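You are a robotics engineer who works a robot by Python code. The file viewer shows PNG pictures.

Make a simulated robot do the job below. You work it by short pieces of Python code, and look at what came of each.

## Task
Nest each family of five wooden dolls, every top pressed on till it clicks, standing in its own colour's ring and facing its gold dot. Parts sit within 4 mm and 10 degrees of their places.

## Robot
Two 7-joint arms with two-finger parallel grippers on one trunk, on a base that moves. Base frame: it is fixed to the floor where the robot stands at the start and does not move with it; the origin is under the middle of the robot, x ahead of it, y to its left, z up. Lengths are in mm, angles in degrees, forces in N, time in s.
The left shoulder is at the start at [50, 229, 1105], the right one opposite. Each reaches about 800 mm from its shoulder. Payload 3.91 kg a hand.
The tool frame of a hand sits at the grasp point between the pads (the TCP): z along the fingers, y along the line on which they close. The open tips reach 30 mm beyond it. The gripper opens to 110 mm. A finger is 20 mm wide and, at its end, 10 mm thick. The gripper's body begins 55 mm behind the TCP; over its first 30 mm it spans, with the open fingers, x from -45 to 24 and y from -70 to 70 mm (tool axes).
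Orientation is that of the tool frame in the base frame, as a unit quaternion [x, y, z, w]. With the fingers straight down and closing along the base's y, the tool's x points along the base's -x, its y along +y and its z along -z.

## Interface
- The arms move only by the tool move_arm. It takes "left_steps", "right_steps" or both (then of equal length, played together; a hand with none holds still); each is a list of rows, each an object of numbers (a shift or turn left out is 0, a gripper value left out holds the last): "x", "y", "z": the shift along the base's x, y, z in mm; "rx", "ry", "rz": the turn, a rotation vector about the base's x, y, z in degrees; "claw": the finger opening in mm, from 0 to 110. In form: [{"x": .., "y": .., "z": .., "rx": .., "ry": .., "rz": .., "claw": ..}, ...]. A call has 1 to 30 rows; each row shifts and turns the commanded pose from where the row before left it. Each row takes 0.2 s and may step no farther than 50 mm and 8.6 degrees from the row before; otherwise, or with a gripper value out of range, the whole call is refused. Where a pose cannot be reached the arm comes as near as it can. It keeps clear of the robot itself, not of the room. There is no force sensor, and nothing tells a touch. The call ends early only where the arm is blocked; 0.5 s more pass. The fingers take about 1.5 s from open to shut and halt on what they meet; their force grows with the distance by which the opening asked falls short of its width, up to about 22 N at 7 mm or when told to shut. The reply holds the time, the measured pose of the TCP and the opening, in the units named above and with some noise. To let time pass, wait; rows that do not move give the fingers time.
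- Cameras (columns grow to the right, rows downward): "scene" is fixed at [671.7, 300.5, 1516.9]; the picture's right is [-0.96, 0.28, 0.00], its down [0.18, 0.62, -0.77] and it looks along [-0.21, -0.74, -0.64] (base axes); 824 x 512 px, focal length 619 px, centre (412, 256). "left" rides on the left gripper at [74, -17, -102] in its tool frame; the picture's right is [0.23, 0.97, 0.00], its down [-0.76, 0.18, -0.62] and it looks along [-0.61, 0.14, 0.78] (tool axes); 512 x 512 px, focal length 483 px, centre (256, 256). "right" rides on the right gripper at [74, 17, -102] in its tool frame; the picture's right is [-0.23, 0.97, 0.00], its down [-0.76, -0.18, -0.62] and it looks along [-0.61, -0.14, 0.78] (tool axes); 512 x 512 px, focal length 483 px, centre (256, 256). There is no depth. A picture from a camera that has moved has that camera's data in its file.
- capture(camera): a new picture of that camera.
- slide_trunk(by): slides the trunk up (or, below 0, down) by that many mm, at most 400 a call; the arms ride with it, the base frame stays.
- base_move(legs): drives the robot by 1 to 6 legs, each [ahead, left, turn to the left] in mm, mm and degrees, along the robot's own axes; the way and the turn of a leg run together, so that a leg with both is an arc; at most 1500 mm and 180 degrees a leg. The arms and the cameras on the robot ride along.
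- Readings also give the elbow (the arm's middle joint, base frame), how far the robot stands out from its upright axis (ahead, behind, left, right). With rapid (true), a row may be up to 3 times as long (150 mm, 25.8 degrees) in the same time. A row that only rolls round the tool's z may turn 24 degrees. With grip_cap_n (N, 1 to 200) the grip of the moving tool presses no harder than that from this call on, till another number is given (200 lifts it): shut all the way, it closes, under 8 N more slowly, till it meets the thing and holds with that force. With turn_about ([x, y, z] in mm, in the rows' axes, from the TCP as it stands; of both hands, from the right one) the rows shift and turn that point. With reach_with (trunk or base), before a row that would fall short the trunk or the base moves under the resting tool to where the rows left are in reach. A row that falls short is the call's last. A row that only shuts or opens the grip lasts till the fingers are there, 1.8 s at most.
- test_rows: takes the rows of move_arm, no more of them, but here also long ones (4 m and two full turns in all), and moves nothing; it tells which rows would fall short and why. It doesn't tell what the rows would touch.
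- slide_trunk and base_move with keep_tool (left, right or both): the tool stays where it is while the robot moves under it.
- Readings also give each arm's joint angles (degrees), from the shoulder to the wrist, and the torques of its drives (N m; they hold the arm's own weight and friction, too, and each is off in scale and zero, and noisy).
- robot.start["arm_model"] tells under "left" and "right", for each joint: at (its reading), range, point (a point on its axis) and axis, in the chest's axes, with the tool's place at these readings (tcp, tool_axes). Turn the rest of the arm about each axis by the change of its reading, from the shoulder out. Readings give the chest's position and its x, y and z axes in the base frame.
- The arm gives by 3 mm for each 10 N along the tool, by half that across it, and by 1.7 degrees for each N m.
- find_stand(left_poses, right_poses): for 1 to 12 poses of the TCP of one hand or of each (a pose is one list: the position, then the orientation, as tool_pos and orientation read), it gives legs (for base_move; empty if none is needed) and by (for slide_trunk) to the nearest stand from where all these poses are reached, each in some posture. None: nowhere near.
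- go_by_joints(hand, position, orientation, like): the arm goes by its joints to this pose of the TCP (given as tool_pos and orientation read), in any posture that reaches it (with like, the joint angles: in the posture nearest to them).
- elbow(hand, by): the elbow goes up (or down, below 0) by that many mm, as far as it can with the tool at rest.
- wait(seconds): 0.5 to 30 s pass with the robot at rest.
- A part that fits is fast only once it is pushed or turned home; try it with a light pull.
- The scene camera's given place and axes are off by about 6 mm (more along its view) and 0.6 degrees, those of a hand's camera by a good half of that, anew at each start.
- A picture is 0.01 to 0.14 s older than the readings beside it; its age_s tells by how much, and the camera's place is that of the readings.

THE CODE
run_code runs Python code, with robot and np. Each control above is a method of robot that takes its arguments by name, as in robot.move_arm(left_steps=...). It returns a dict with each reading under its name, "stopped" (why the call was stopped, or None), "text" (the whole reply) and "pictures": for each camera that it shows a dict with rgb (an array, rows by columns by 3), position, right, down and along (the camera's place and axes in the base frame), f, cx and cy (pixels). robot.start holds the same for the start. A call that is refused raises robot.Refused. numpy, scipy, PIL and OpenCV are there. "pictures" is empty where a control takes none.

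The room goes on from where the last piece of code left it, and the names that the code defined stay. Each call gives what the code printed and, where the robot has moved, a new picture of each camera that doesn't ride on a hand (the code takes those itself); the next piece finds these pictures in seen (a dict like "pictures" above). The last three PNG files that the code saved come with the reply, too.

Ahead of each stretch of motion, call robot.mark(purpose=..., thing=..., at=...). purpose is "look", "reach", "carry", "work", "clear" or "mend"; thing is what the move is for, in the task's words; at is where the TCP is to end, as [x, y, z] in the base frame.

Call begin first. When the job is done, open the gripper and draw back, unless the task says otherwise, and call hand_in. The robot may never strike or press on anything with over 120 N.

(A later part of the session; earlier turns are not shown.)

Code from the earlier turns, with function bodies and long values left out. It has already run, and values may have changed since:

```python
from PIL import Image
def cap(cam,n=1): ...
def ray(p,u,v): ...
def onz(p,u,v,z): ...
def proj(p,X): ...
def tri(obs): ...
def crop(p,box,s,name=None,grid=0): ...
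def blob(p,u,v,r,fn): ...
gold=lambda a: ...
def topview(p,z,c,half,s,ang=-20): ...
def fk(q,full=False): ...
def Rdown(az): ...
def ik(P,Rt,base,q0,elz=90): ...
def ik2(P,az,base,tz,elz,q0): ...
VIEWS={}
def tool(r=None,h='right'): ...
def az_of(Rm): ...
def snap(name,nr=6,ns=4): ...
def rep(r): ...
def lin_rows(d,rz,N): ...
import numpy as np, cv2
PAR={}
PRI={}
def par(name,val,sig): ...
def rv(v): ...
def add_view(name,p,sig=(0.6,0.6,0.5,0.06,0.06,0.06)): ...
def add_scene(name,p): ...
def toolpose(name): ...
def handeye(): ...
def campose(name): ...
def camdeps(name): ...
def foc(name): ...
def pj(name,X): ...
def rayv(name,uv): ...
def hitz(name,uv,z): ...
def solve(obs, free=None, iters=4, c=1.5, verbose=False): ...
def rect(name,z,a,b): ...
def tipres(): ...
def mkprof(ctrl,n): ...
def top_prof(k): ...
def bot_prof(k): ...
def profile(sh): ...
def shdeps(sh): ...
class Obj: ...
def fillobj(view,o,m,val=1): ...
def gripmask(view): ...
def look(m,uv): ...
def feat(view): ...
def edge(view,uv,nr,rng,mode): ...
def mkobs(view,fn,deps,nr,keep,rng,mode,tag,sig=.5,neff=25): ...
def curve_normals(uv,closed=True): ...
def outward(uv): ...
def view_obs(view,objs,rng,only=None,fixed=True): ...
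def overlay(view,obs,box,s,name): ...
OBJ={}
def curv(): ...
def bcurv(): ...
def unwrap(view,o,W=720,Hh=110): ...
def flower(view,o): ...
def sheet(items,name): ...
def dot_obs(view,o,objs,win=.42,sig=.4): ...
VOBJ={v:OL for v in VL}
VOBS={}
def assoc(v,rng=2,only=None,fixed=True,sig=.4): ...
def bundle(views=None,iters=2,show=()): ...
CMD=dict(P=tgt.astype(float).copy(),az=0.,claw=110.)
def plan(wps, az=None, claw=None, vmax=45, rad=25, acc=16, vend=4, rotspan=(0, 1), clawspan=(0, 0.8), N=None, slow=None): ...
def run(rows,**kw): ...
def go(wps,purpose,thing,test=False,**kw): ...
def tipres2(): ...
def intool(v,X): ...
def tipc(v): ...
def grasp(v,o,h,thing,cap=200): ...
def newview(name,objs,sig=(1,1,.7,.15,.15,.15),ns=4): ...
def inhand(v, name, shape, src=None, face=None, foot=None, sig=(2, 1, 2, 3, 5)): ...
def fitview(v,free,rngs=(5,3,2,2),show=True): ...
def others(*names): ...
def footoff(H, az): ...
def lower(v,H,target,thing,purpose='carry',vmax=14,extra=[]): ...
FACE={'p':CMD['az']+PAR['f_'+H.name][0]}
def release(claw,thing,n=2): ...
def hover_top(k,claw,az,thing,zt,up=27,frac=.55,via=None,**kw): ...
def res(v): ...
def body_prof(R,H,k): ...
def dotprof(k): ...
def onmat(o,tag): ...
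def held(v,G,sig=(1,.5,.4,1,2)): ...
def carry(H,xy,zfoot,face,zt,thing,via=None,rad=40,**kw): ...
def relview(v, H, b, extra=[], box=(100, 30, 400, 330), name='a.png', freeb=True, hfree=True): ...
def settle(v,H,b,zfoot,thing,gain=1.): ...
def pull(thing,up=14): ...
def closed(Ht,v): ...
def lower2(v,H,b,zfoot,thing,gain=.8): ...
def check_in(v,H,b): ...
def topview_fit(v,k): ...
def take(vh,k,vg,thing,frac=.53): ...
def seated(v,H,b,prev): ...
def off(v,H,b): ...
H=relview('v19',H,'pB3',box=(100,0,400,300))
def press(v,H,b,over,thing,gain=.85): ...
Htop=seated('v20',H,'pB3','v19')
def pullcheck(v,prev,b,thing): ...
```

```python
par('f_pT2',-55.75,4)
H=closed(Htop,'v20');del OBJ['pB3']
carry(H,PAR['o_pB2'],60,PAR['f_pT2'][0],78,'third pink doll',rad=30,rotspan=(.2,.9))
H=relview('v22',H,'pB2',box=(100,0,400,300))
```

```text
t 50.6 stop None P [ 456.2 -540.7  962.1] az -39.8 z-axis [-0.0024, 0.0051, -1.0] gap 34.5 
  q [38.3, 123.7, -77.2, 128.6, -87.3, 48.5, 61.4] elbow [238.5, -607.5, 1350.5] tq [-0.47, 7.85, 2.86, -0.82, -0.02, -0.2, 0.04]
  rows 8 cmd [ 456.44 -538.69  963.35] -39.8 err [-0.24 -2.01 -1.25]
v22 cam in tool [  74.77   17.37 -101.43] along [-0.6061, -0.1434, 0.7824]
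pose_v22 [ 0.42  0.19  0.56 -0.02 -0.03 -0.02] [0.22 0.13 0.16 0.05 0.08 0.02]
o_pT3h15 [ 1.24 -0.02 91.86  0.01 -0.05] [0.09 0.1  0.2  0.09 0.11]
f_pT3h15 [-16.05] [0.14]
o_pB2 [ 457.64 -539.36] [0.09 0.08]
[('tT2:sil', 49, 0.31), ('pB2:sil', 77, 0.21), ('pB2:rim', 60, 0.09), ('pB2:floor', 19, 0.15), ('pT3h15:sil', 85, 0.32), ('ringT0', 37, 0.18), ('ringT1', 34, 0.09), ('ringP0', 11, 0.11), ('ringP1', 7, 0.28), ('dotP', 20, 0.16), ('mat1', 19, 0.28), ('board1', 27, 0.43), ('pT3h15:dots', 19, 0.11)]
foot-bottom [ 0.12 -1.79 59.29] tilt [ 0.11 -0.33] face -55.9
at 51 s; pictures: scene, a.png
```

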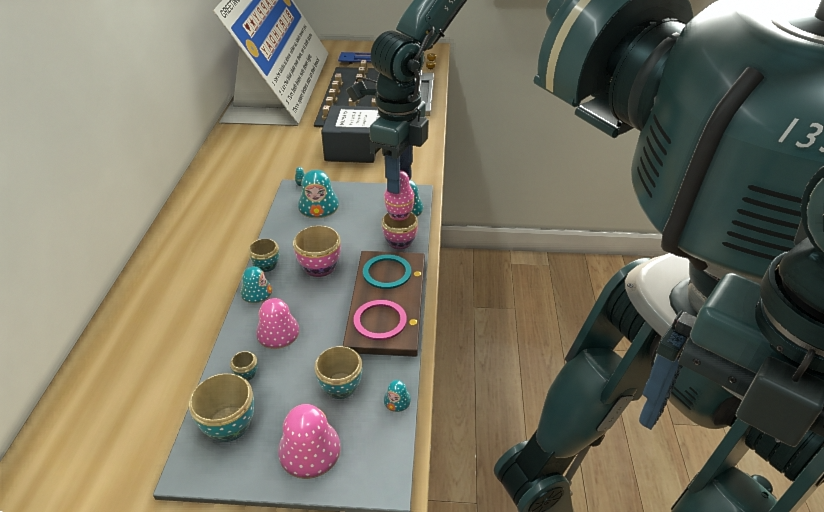

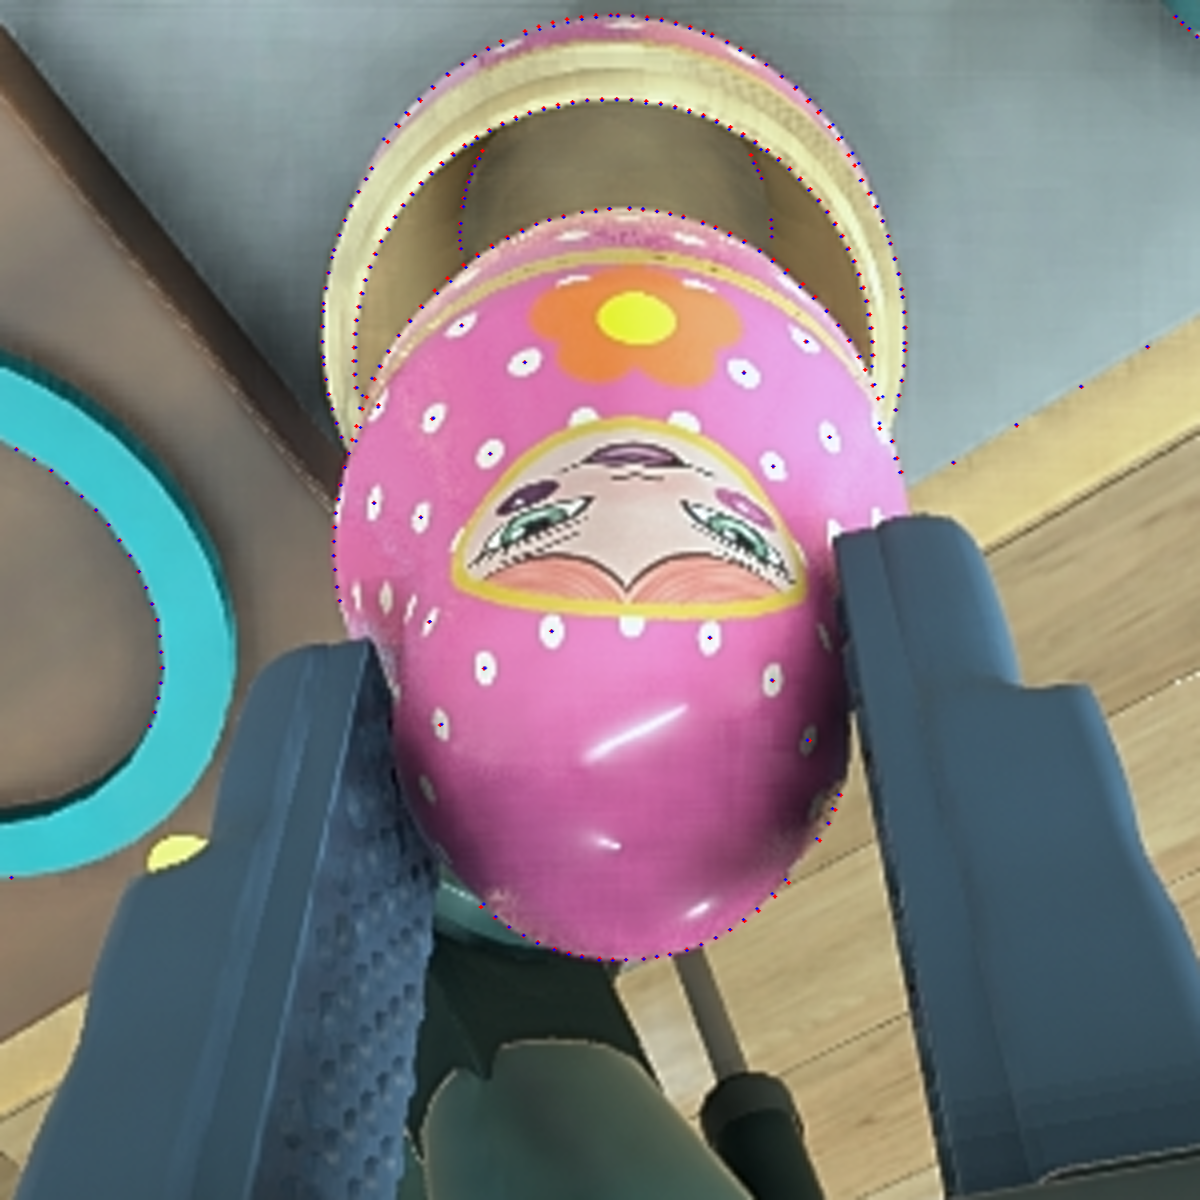

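```python
lower2('v22',H,'pB2',4.6,'third pink doll')
check_in('v23',H,'pB2')
```

```text
shift [ -0.09   1.43 -54.69]
t 51.9 stop None P [ 458.  -538.5  908.4] az -39.6 z-axis [-0.0024, 0.0051, -1.0] gap 34.5 
  q [35.0, 115.7, -82.3, 124.9, -96.7, 42.2, 67.9] elbow [271.9, -614.4, 1325.0] tq [0.62, 9.3, 2.65, 0.1, -0.04, -0.17, 0.04]
  rows 5 cmd [ 456.34 -537.26  908.65] -39.8 err [ 1.66 -1.24 -0.25]
v23 cam in tool [  73.37   18.43 -101.22] along [-0.6072, -0.143, 0.7816]
foot-bottom [ 0.59 -0.44  5.78]
at 52 s; pictures: scene, a.png
```

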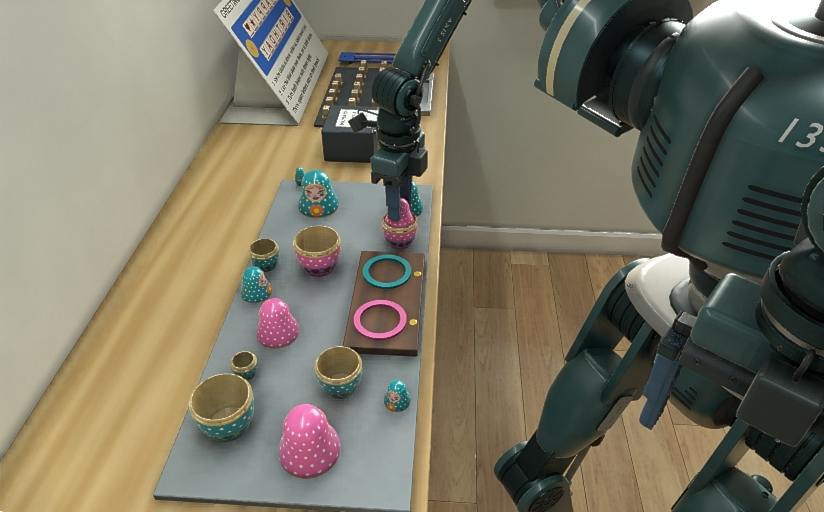

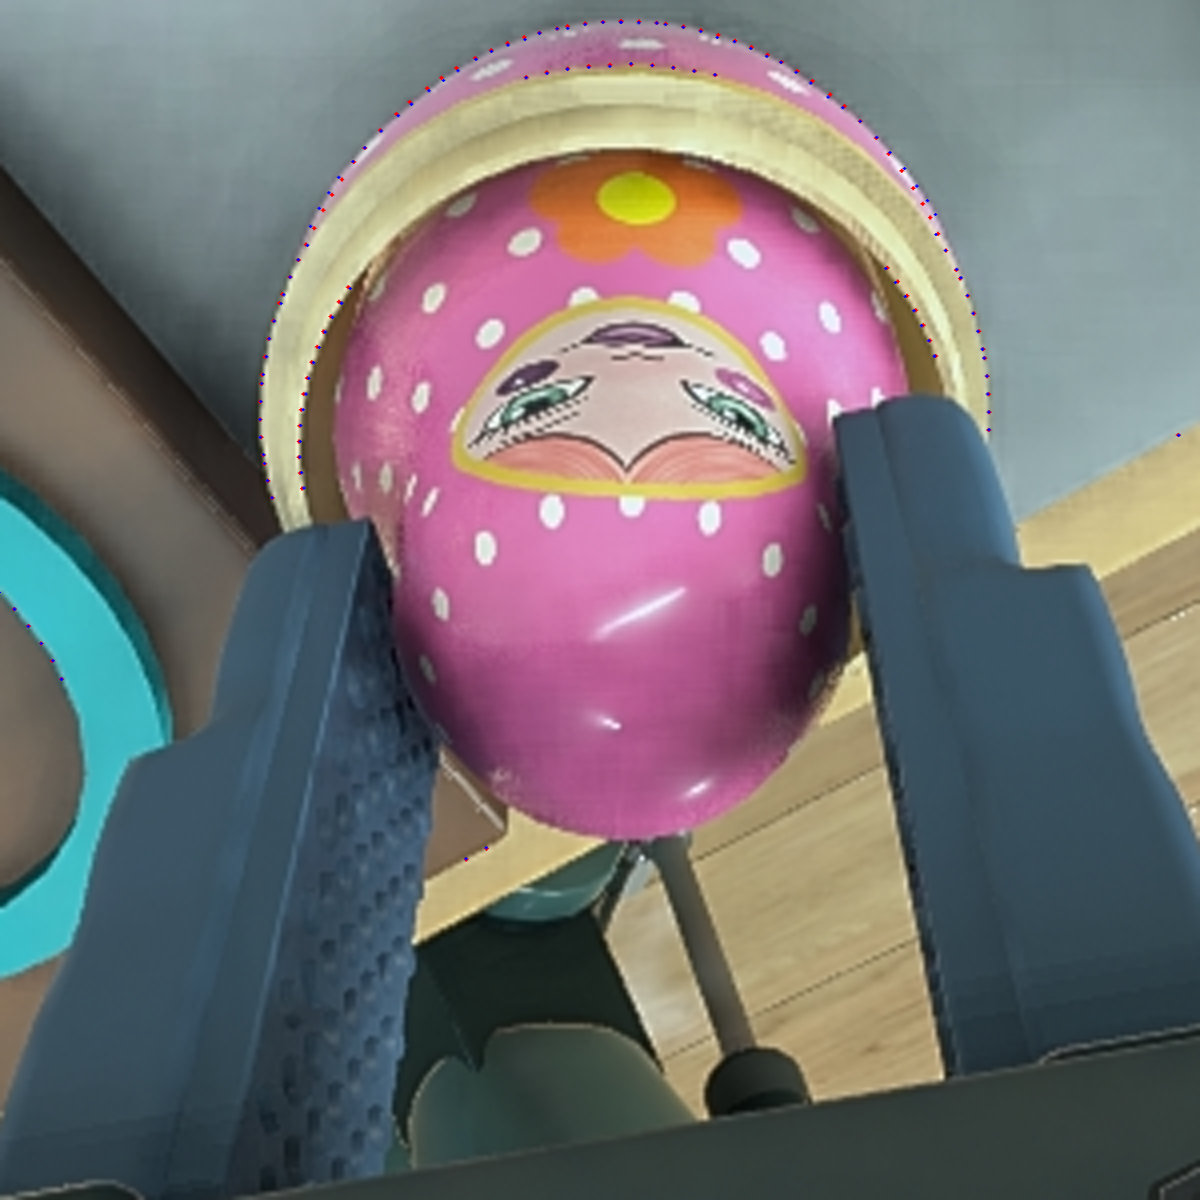

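```python
def release(claw,thing,dz=0.):
    robot.mark(purpose='clear',thing=thing,at=(CMD['P']+[0,0,dz]).tolist());return run(([dict(z=float(dz))] if dz else [])+[dict(claw=float(claw))])
FACE['p']=CMD['az']+PAR['f_'+H.name][0]
release(48,'third pink doll',-1.5)
hover_top('pT2',60,-25,'top of the second pink doll',965,slow=(12,9))
topview_fit('v24','pT2')
```

```text
t 52.6 stop None P [ 457.  -538.6  906.5] az -39.8 z-axis [-0.0019, 0.0007, -1.0] gap 47.9 
  q [34.8, 115.4, -82.3, 125.0, -97.6, 42.3, 68.9] elbow [272.4, -616.7, 1324.7] tq [1.28, 8.68, 2.64, -0.15, 0.09, -0.16, -0.03]
  rows 2 cmd [ 456.34 -537.26  907.15] -39.8 err [ 0.66 -1.34 -0.65]
t 55.4 stop None P [ 693.6 -376.5  914.8] az -25.1 z-axis [0.0004, 0.002, -1.0] gap 59.9 
  q [47.5, 62.5, -54.9, 92.7, -108.3, 86.9, 64.3] elbow [452.2, -550.5, 1129.1] tq [11.59, 6.1, 4.47, 1.89, -0.01, -0.2, 0.05]
  rows 12 cmd [ 692.87 -375.59  914.82] -25.0 err [ 0.73 -0.91 -0.02]
v24 cam in tool [  73.95   18.51 -103.17] along [-0.6069, -0.1439, 0.7816]
pose_v24 [ 0.13  0.05 -0.48 -0.05 -0.08 -0.07] [0.14 0.11 0.15 0.04 0.07 0.06]
o_pT2 [ 692.66 -375.79] [0.1  0.09]
f_pT2 [-56.1] [0.14]
[('pT2:sil', 121, 0.29), ('tB4:sil', 91, 0.19), ('tB4:rim', 87, 0.08), ('tB4:seam', 30, 0.17), ('tB2:sil', 18, 0.14), ('pT1:sil', 10, 0.06), ('pT2:dots', 18, 0.12)]
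flower (np.float64(-55.9), 309, np.float64(0.998))
at 55 s; pictures: scene, a.png
```

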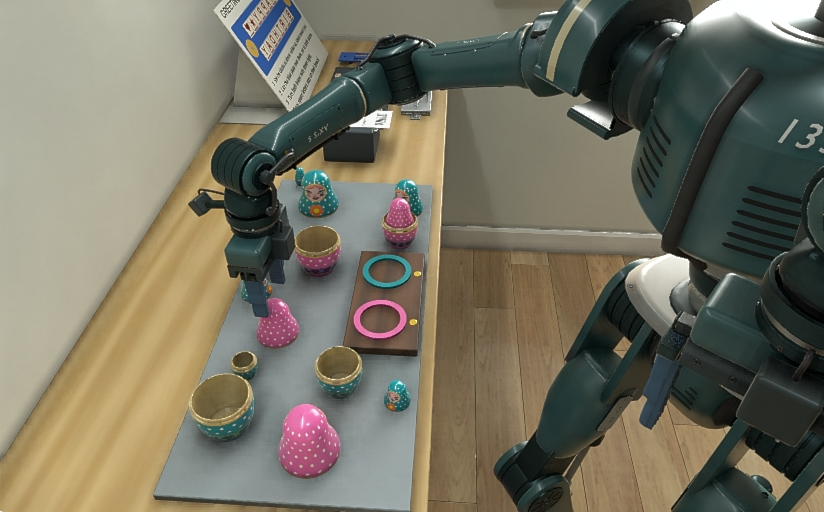

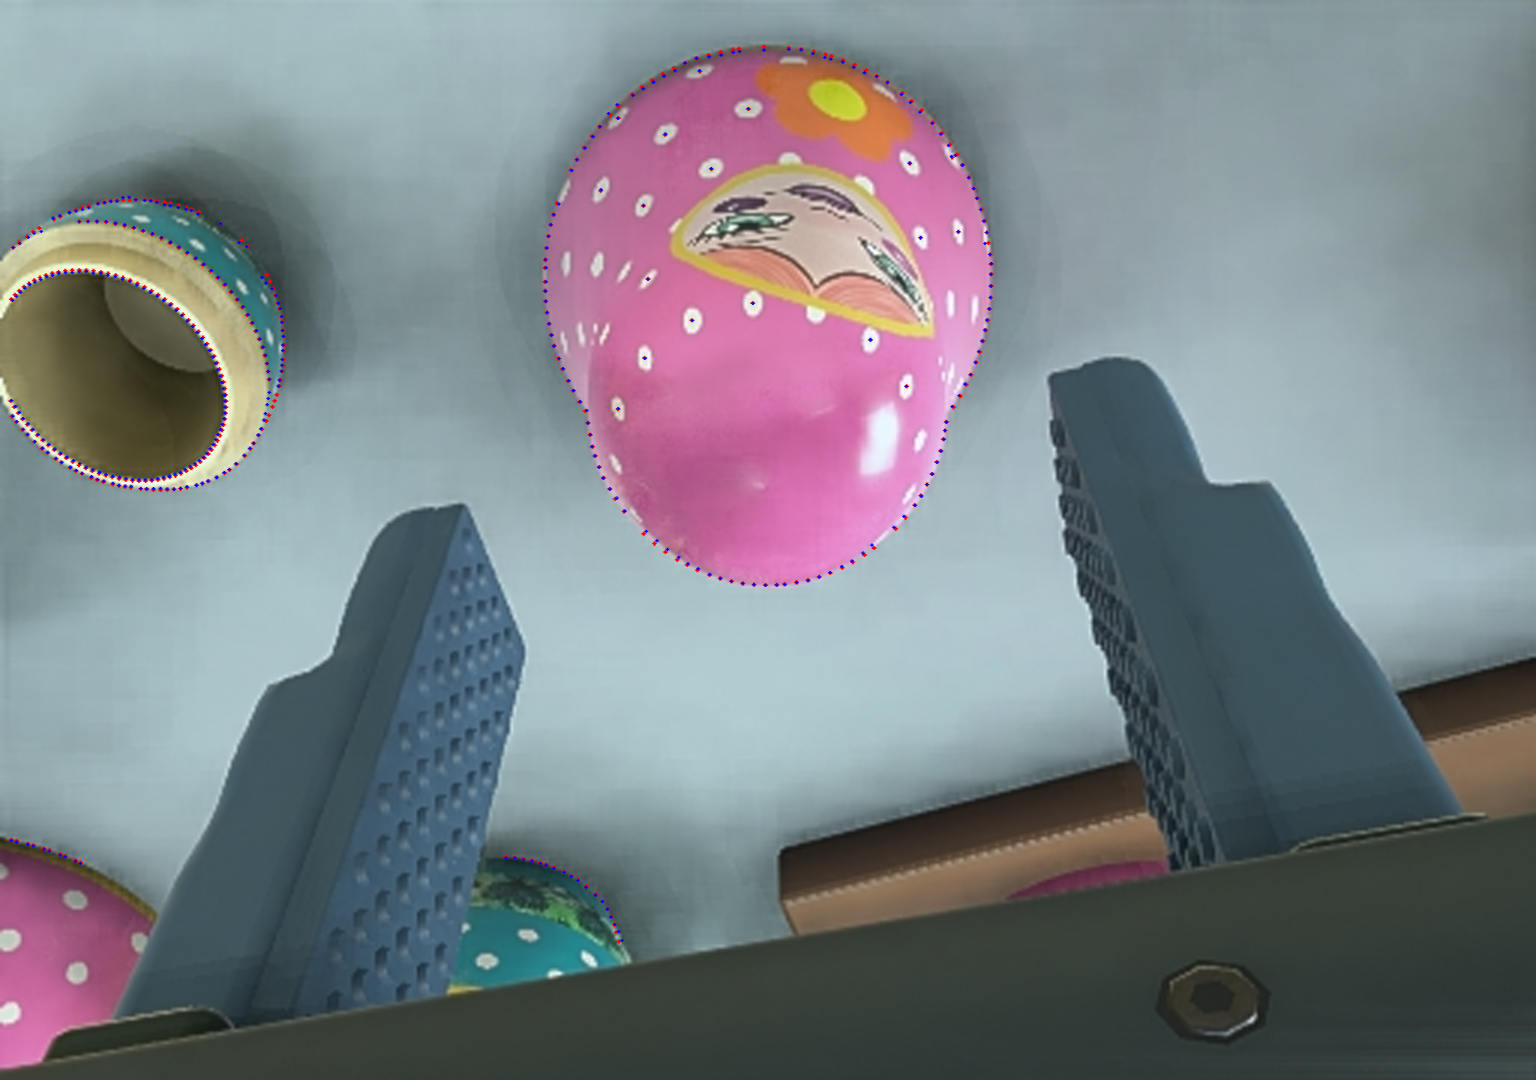

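```python
H=take('v24','pT2','v25','top of the second pink doll',frac=.55)
```

```text
he [-0.38  0.28 -4.64 -0.06 -0.14  0.17] [0.21 0.15 0.27 0.03 0.04 0.04]
zm [811.1] [0.27]
T2 [31.64 64.47] [0.06 0.56]
o_pT2 [ 692.83 -375.65] [0.25 0.24]
shift [ -0.79   1.09 -38.06]
t 57.5 stop None P [ 692.3 -375.7  875.5] az -25.1 z-axis [0.0004, 0.002, -1.0] gap 44.1 
  q [44.2, 60.9, -56.4, 90.0, -110.4, 82.1, 63.7] elbow [448.9, -547.8, 1113.0] tq [11.84, 6.44, 4.44, 2.02, 0.02, -0.05, 0.0]
  rows 6 cmd [ 692.07 -374.5   876.76] -25.0 err [ 0.23 -1.2  -1.26]
v25 cam in tool [  73.71   19.17 -103.07] along [-0.6084, -0.1424, 0.7808]
T2 [31.65 64.22] [0.06 0.54]
o_pT2g [ 692.22 -377.02] [0.29 0.28]
pose_v25 [-0.19 -0.25  0.38  0.02 -0.09  0.01] [0.3  0.32 0.22 0.05 0.07 0.13]
[('tB4:sil', 56, 0.18), ('tB4:rim', 49, 0.05), ('tB4:seam', 27, 0.1), ('pT1:sil', 10, 0.06), ('pT2g:sil', 74, 0.29), ('pT2g:dots', 17, 0.1)]
foot in tool [ 0.82  0.12 65.43]
at 58 s; pictures: scene, a.png
```

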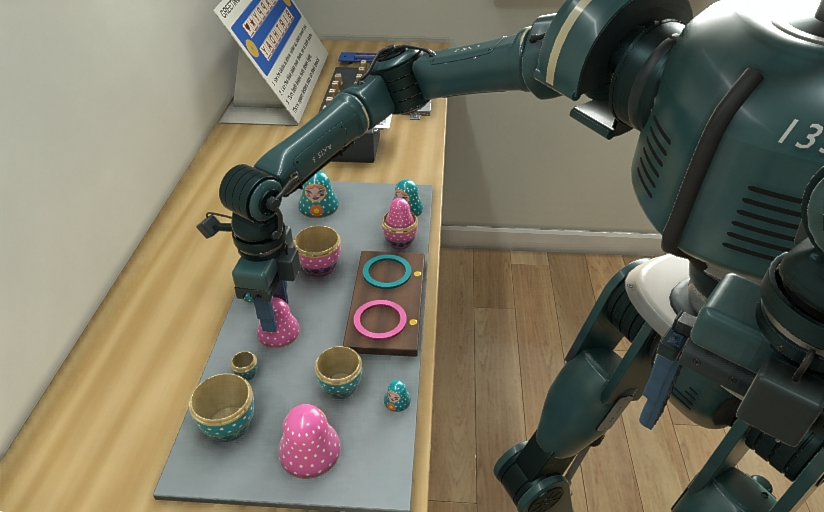

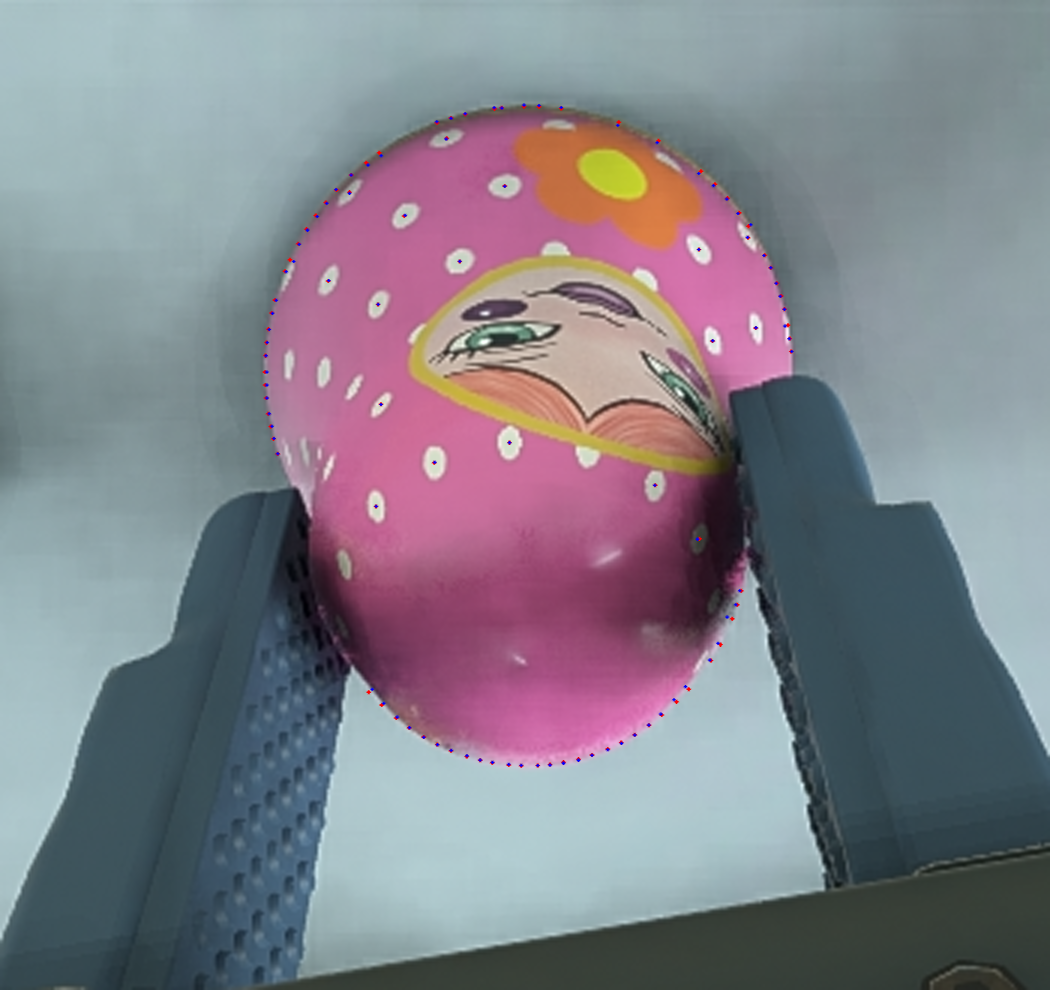

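```python
carry(H,PAR['o_pB2'],57,FACE['p'],124,'top of the second pink doll',rad=38)
H=relview('v26',H,'pB2',box=(100,0,400,300))
```

```text
t 60.6 stop None P [ 458.9 -542.   934.2] az -25.1 z-axis [0.0009, 0.0039, -1.0] gap 44.1 
  q [40.1, 119.5, -82.0, 126.7, -92.7, 46.9, 49.6] elbow [251.0, -614.9, 1331.4] tq [-0.02, 8.79, 3.03, 0.05, -0.03, -0.16, 0.03]
  rows 14 cmd [ 456.68 -538.92  933.49] -25.0 err [ 2.22 -3.08  0.71]
v26 cam in tool [  73.86   18.67 -102.04] along [-0.6082, -0.1412, 0.7811]
pose_v26 [-0.39  0.97  0.85 -0.04  0.02 -0.09] [0.19 0.15 0.12 0.07 0.09 0.04]
o_pT2h17 [ 0.8   0.15 65.28 -0.21 -0.14] [0.07 0.06 0.17 0.09 0.11]
f_pT2h17 [-30.89] [0.12]
o_pB2 [ 457.42 -539.25] [0.08 0.09]
[('tT2:sil', 48, 0.3), ('pB2:sil', 35, 0.29), ('pT2h17:sil', 89, 0.43), ('ringT0', 30, 0.1), ('ringT1', 22, 0.05), ('dotT', 8, 0.18), ('mat1', 5, 0.14), ('board1', 17, 0.1), ('tT2:dots', 7, 0.11), ('pT2h17:dots', 17, 0.15)]
foot-bottom [ 1.23 -2.72 58.79] tilt [ 0.22 -0.07] face -56.0
at 61 s; pictures: scene, a.png
```

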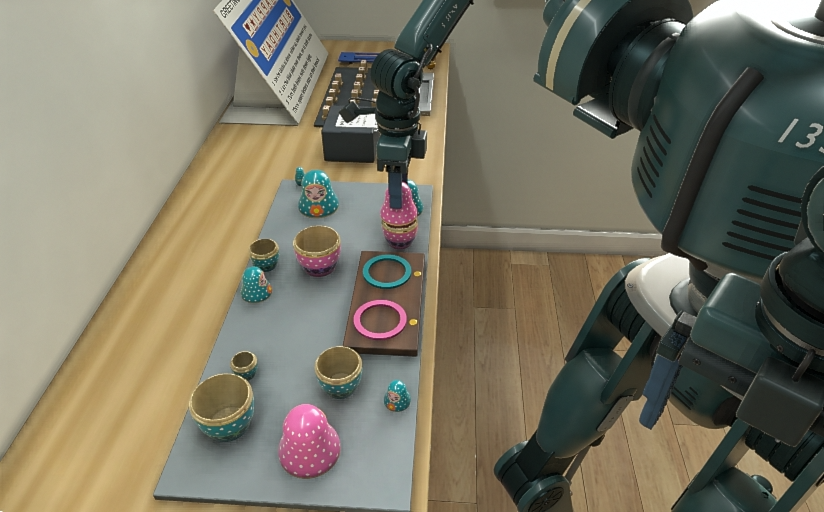

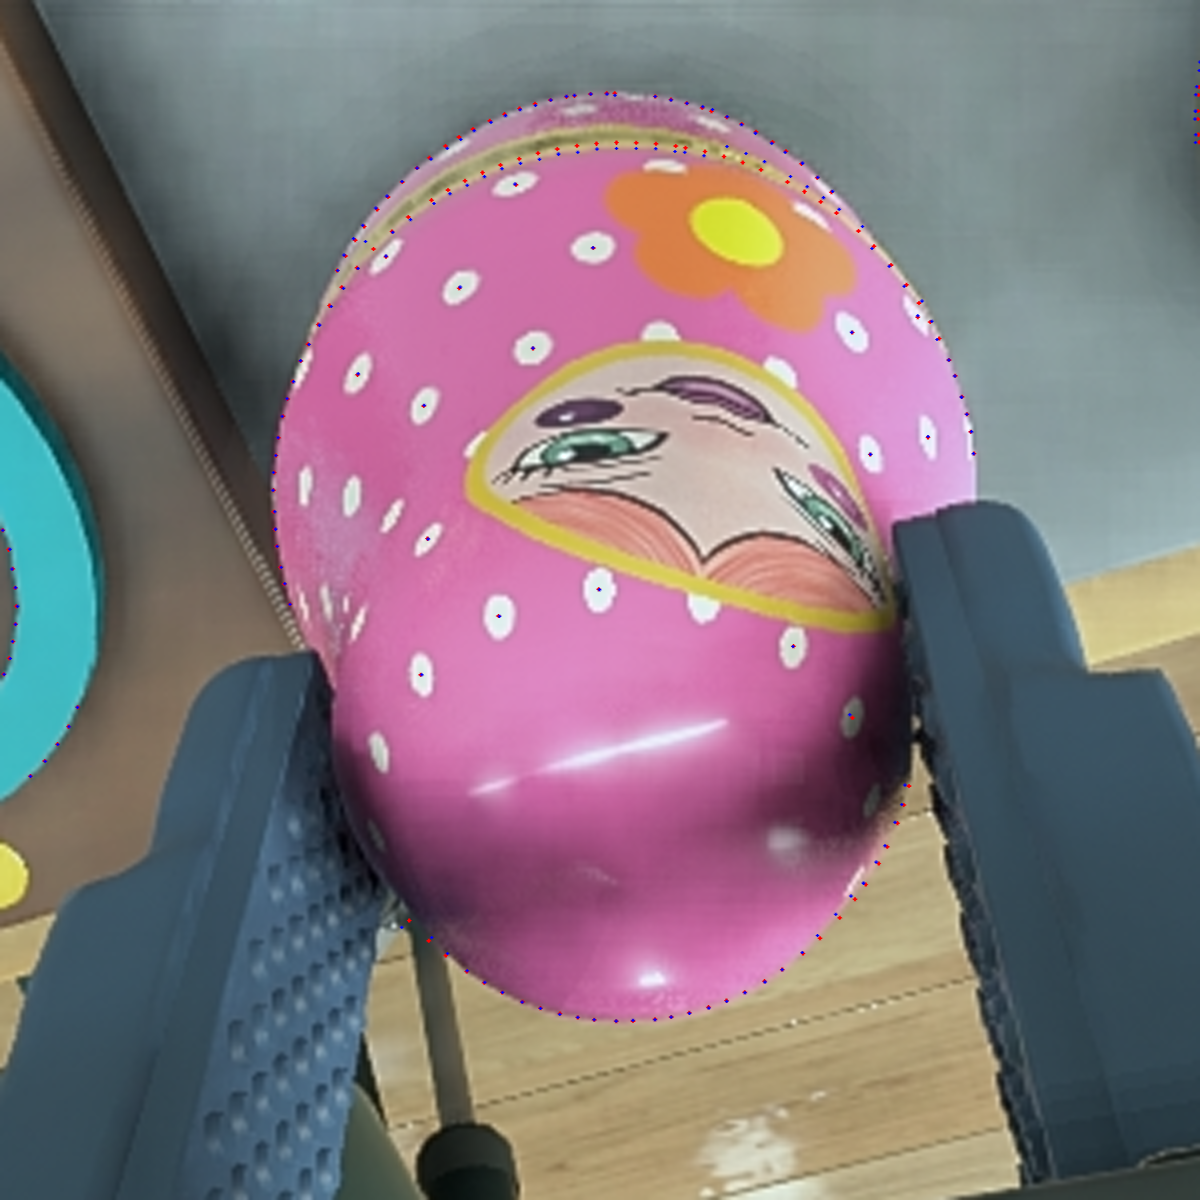

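```python
settle('v26',H,'pB2',53,'top of the second pink doll',gain=.8)
H=relview('v27',H,'pB2',box=(100,0,400,300))
```

```text
shift [-0.98  2.18 -5.79]
t 61.4 stop None P [ 455.3 -538.3  928.3] az -25.2 z-axis [0.0004, 0.002, -1.0] gap 44.1 
  q [39.6, 118.7, -82.9, 127.0, -94.6, 45.8, 51.2] elbow [254.0, -614.2, 1329.9] tq [-0.1, 8.07, 2.9, 0.19, -0.03, -0.16, 0.04]
  rows 2 cmd [ 455.7  -536.74  927.71] -25.0 err [-0.4  -1.56  0.59]
v27 cam in tool [  73.29   17.81 -101.67] along [-0.6083, -0.1419, 0.7808]
pose_v27 [ 0.79 -0.5   0.2  -0.11  0.   -0.02] [0.17 0.14 0.1  0.07 0.09 0.04]
o_pT2h18 [ 0.71  0.09 65.25 -0.16 -0.25] [0.06 0.06 0.17 0.09 0.11]
f_pT2h18 [-30.93] [0.12]
o_pB2 [ 457.37 -539.28] [0.08 0.09]
[('tT2:sil', 51, 0.39), ('pB2:sil', 49, 0.32), ('pT2h18:sil', 89, 0.37), ('ringT0', 29, 0.14), ('ringT1', 22, 0.06), ('dotT', 10, 0.14), ('mat1', 6, 0.3), ('board1', 16, 0.16), ('tT2:dots', 7, 0.11), ('pT2h18:dots', 17, 0.23)]
foot-bottom [-1.25  0.03 52.1 ] tilt [ 0.29 -0.04] face -56.1
at 61 s; pictures: scene, a.png
```

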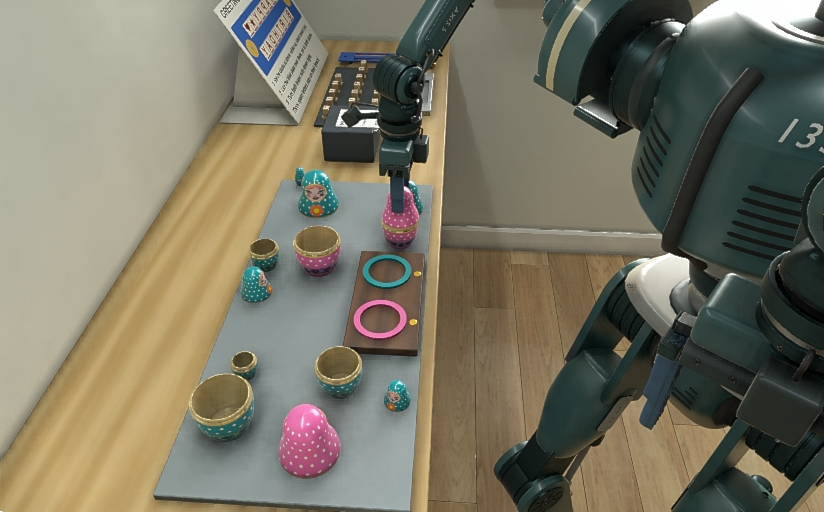

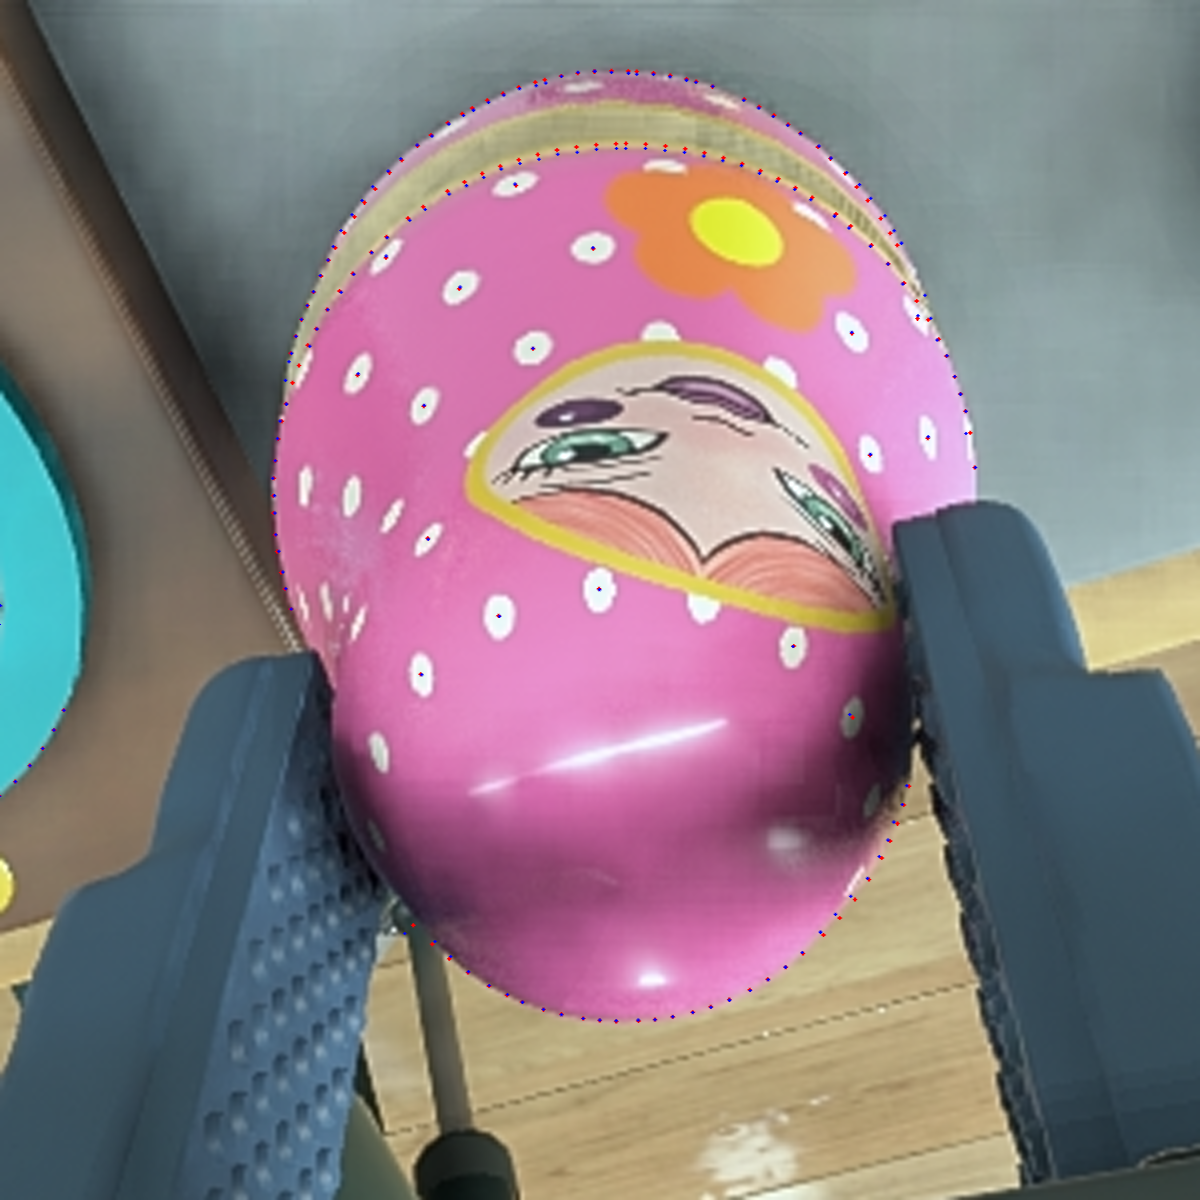

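```python
def press(v,H,b,over,thing,gain=.85):
    seat=PAR['B'+b[2]][1];d=OBJ[b].pose()[0]+[0,0,seat-over]-H.pose(v)[0];d[:2]*=gain;rows=[];dz=d[2];gap=-dz-over-5
    if np.linalg.norm(d[:2])<.4: d[:2]=0
    else: z1=-float(np.clip(gap-1,.3,3));rows=[dict(x=float(d[0]),y=float(d[1]),z=z1)];dz-=z1
    print('shift',d);n_=int(np.ceil(-dz/3))
    rows+=[dict(z=float(dz/n_)) for _ in range(n_)]+[dict(z=0.)]
    robot.mark(purpose='work',thing=thing,at=(CMD['P']+d).tolist());return run(rows)
press('v27',H,'pB2',5.5,'top of the second pink doll');Htop=seated('v28',H,'pB2','v27')
```

```text
shift [  1.06  -0.02 -11.72]
t 62.7 stop None P [ 457.9 -537.9  920.5] az -25.3 z-axis [0.0039, -0.0009, -1.0] gap 43.8 
  q [41.0, 117.0, -84.7, 126.0, -96.4, 45.8, 52.3] elbow [257.9, -621.6, 1320.1] tq [-1.9, 5.63, 1.0, -0.12, -0.02, -0.45, 0.02]
  rows 6 cmd [ 456.76 -536.76  915.99] -25.0 err [ 1.14 -1.14  4.51]
v28 cam in tool [  74.17   17.7  -102.63] along [-0.6081, -0.1427, 0.7809]
in hand [ 0.48  0.21 65.52 -0.33 -0.34] foot-bottom [ 0.16 -0.12 45.36] seat 45.87925186056125 tilt [0.26 0.22] face -56.0
at 63 s; pictures: scene, a.png, b.png
```

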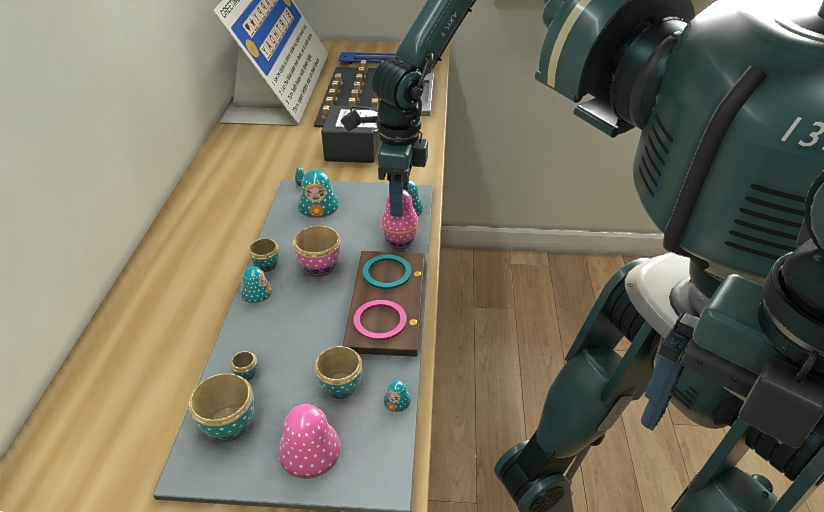

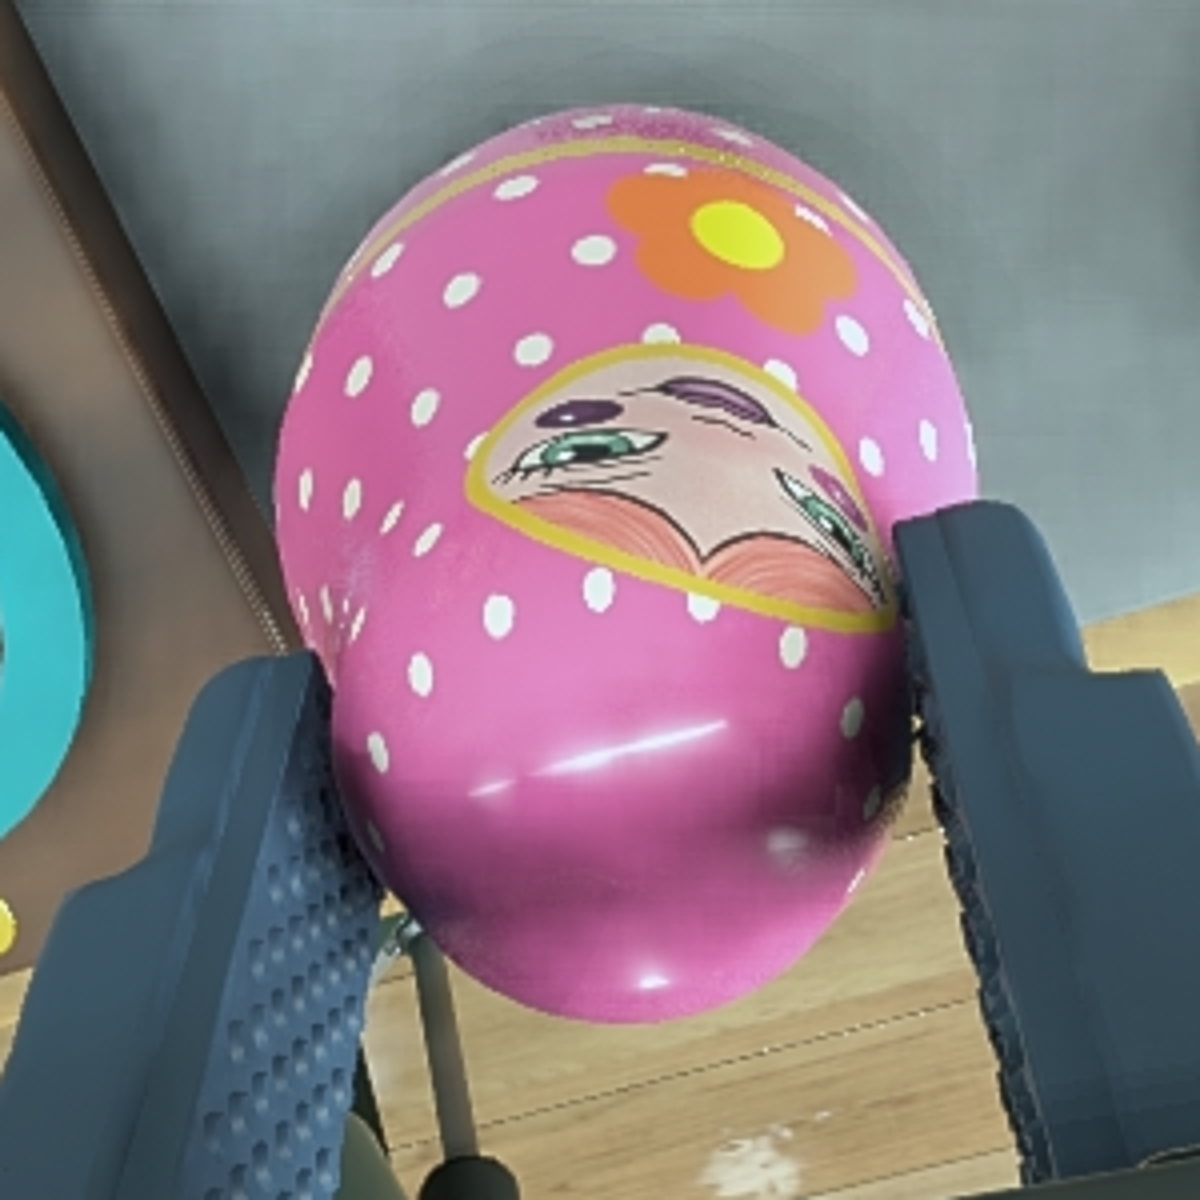

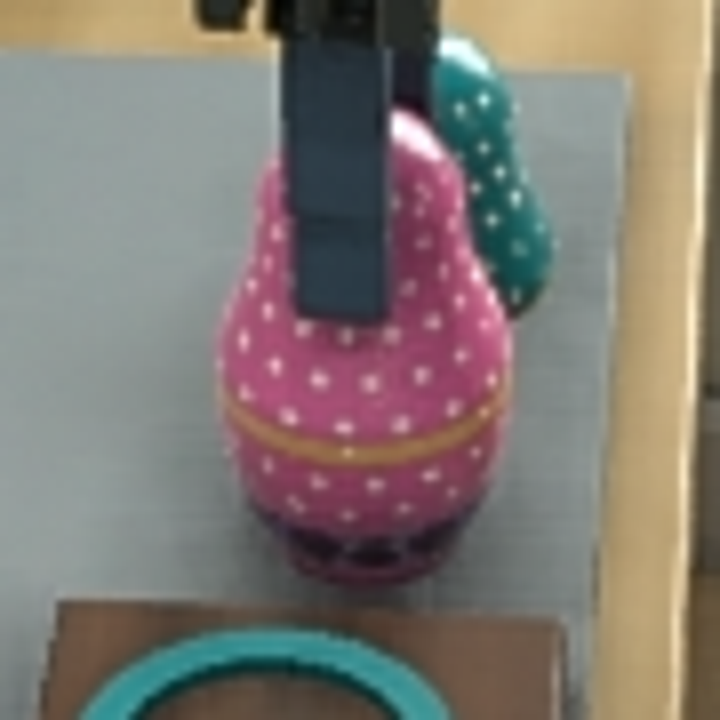

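```python
pullcheck('v29','v28','pB2','second pink doll')
```

```text
t 63.7 stop None P [ 456.2 -535.9  929.6] az -25.1 z-axis [0.0009, 0.0039, -1.0] gap 43.8 
  q [41.2, 118.6, -83.6, 127.3, -95.0, 46.9, 51.5] elbow [250.2, -617.9, 1325.3] tq [0.75, 8.52, 3.08, 0.11, 0.06, -0.13, 0.02]
  rows 3 cmd [ 456.76 -536.76  930.99] -25.0 err [-0.56  0.86 -1.39]
v29 cam in tool [  74.04   18.58 -102.94] along [-0.6076, -0.1414, 0.7815]
at 64 s; pictures: scene, a.png, b.png
```

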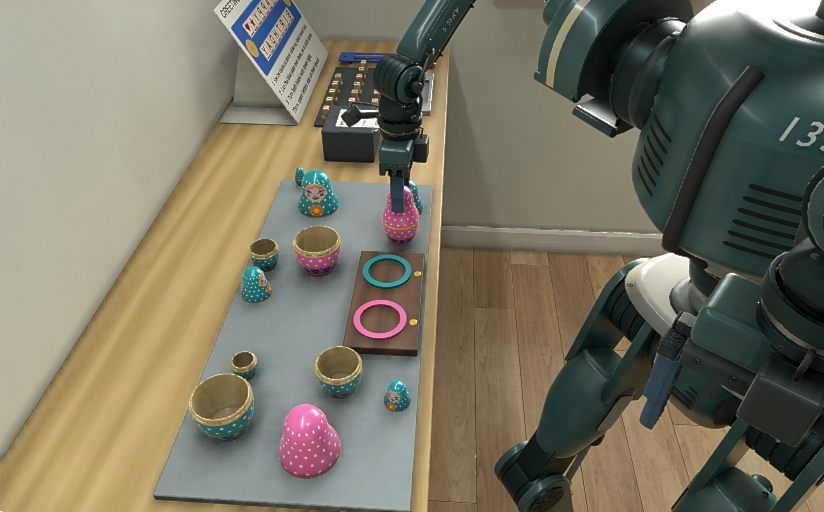

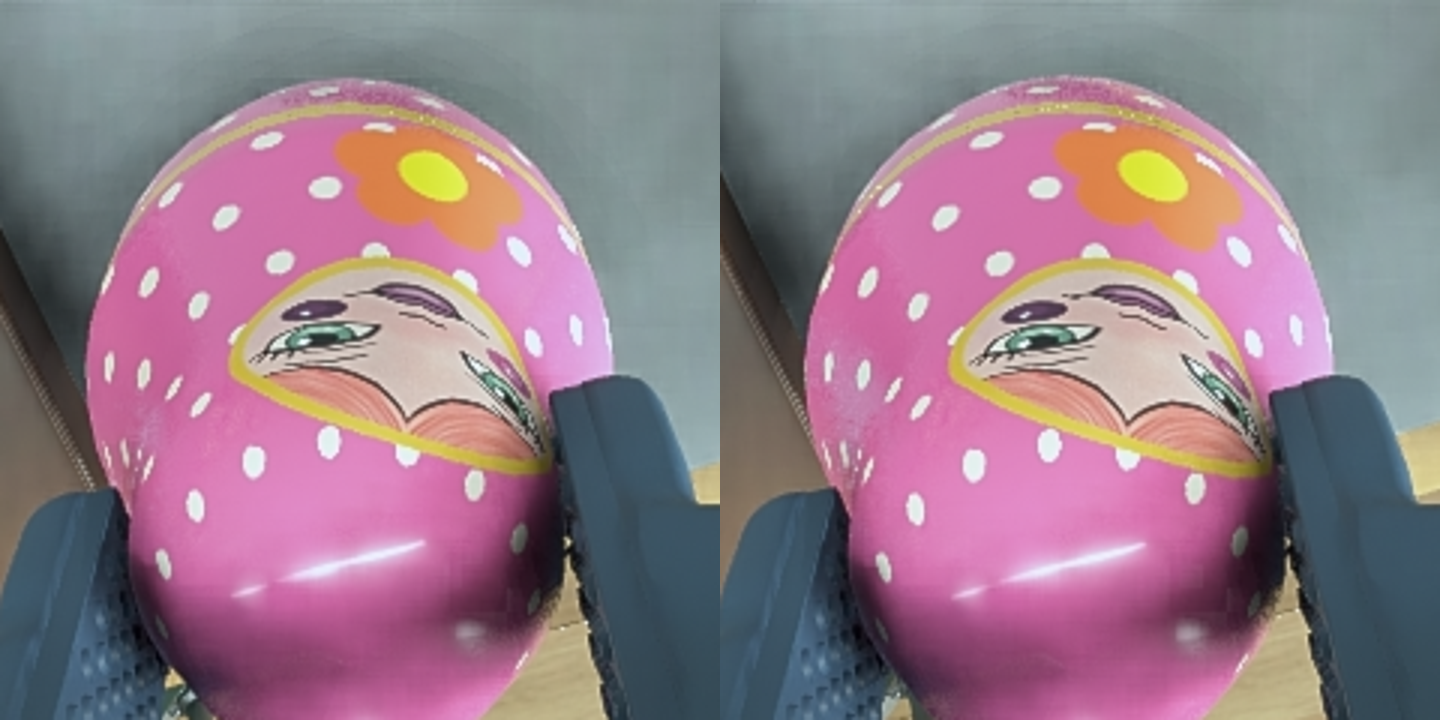

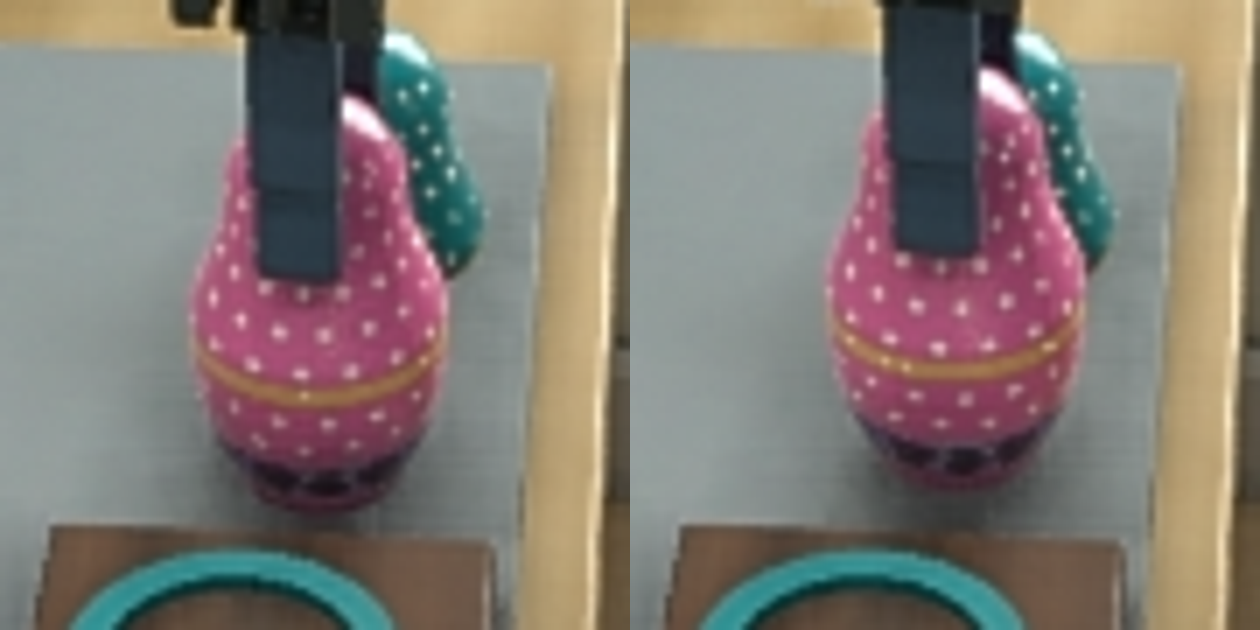

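```python
H=closed(Htop,'v28');del OBJ['pB2']
carry(H,PAR['o_pB1'],70,PAR['f_pT1'][0],88,'second pink doll',rad=30,rotspan=(.1,.95))
H=relview('v30',H,'pB1',box=(100,0,400,300))
```

```text
t 66.9 stop None P [ 606.8 -510.1  993.5] az -104.7 z-axis [0.0032, 0.0024, -1.0] gap 43.8 
  q [36.9, 97.1, -49.6, 107.3, -88.2, 76.3, 131.3] elbow [340.1, -624.8, 1253.9] tq [5.37, 9.05, 4.84, -0.37, -0.03, -0.16, -0.02]
  rows 14 cmd [ 607.25 -510.45  992.46] -104.5 err [-0.45  0.35  1.04]
v30 cam in tool [  75.26   16.31 -101.08] along [-0.6062, -0.1411, 0.7827]
pose_v30 [-0.25 -0.83 -0.3   0.01  0.02  0.06] [0.19 0.13 0.1  0.05 0.06 0.02]
o_pT2h21 [  0.72   0.33 110.92  -0.24  -0.02] [0.09 0.1  0.17 0.08 0.09]
f_pT2h21 [-30.87] [0.12]
o_pB1 [ 606.8  -510.38] [0.08 0.07]
[('pB1:sil', 44, 0.17), ('pB1:rim', 40, 0.09), ('pB1:floor', 31, 0.43), ('tB3:sil', 113, 0.17), ('tB3:rim', 110, 0.09), ('tB3:seam', 26, 0.14), ('tB3:floor', 48, 0.1), ('tT3:sil', 57, 0.94), ('pT2h21:sil', 89, 0.29), ('ringT0', 33, 0.12), ('ringT1', 21, 0.07), ('ringP0', 21, 0.09), ('ringP1', 10, 0.06), ('mat0', 7, 0.25), ('tT3:dots', 23, 0.12), ('pT2h21:dots', 17, 0.08)]
foot-bottom [-0.3  -1.66 70.72] tilt [ 0.07 -0.2 ] face -135.5
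at 67 s; pictures: scene, a.png
```

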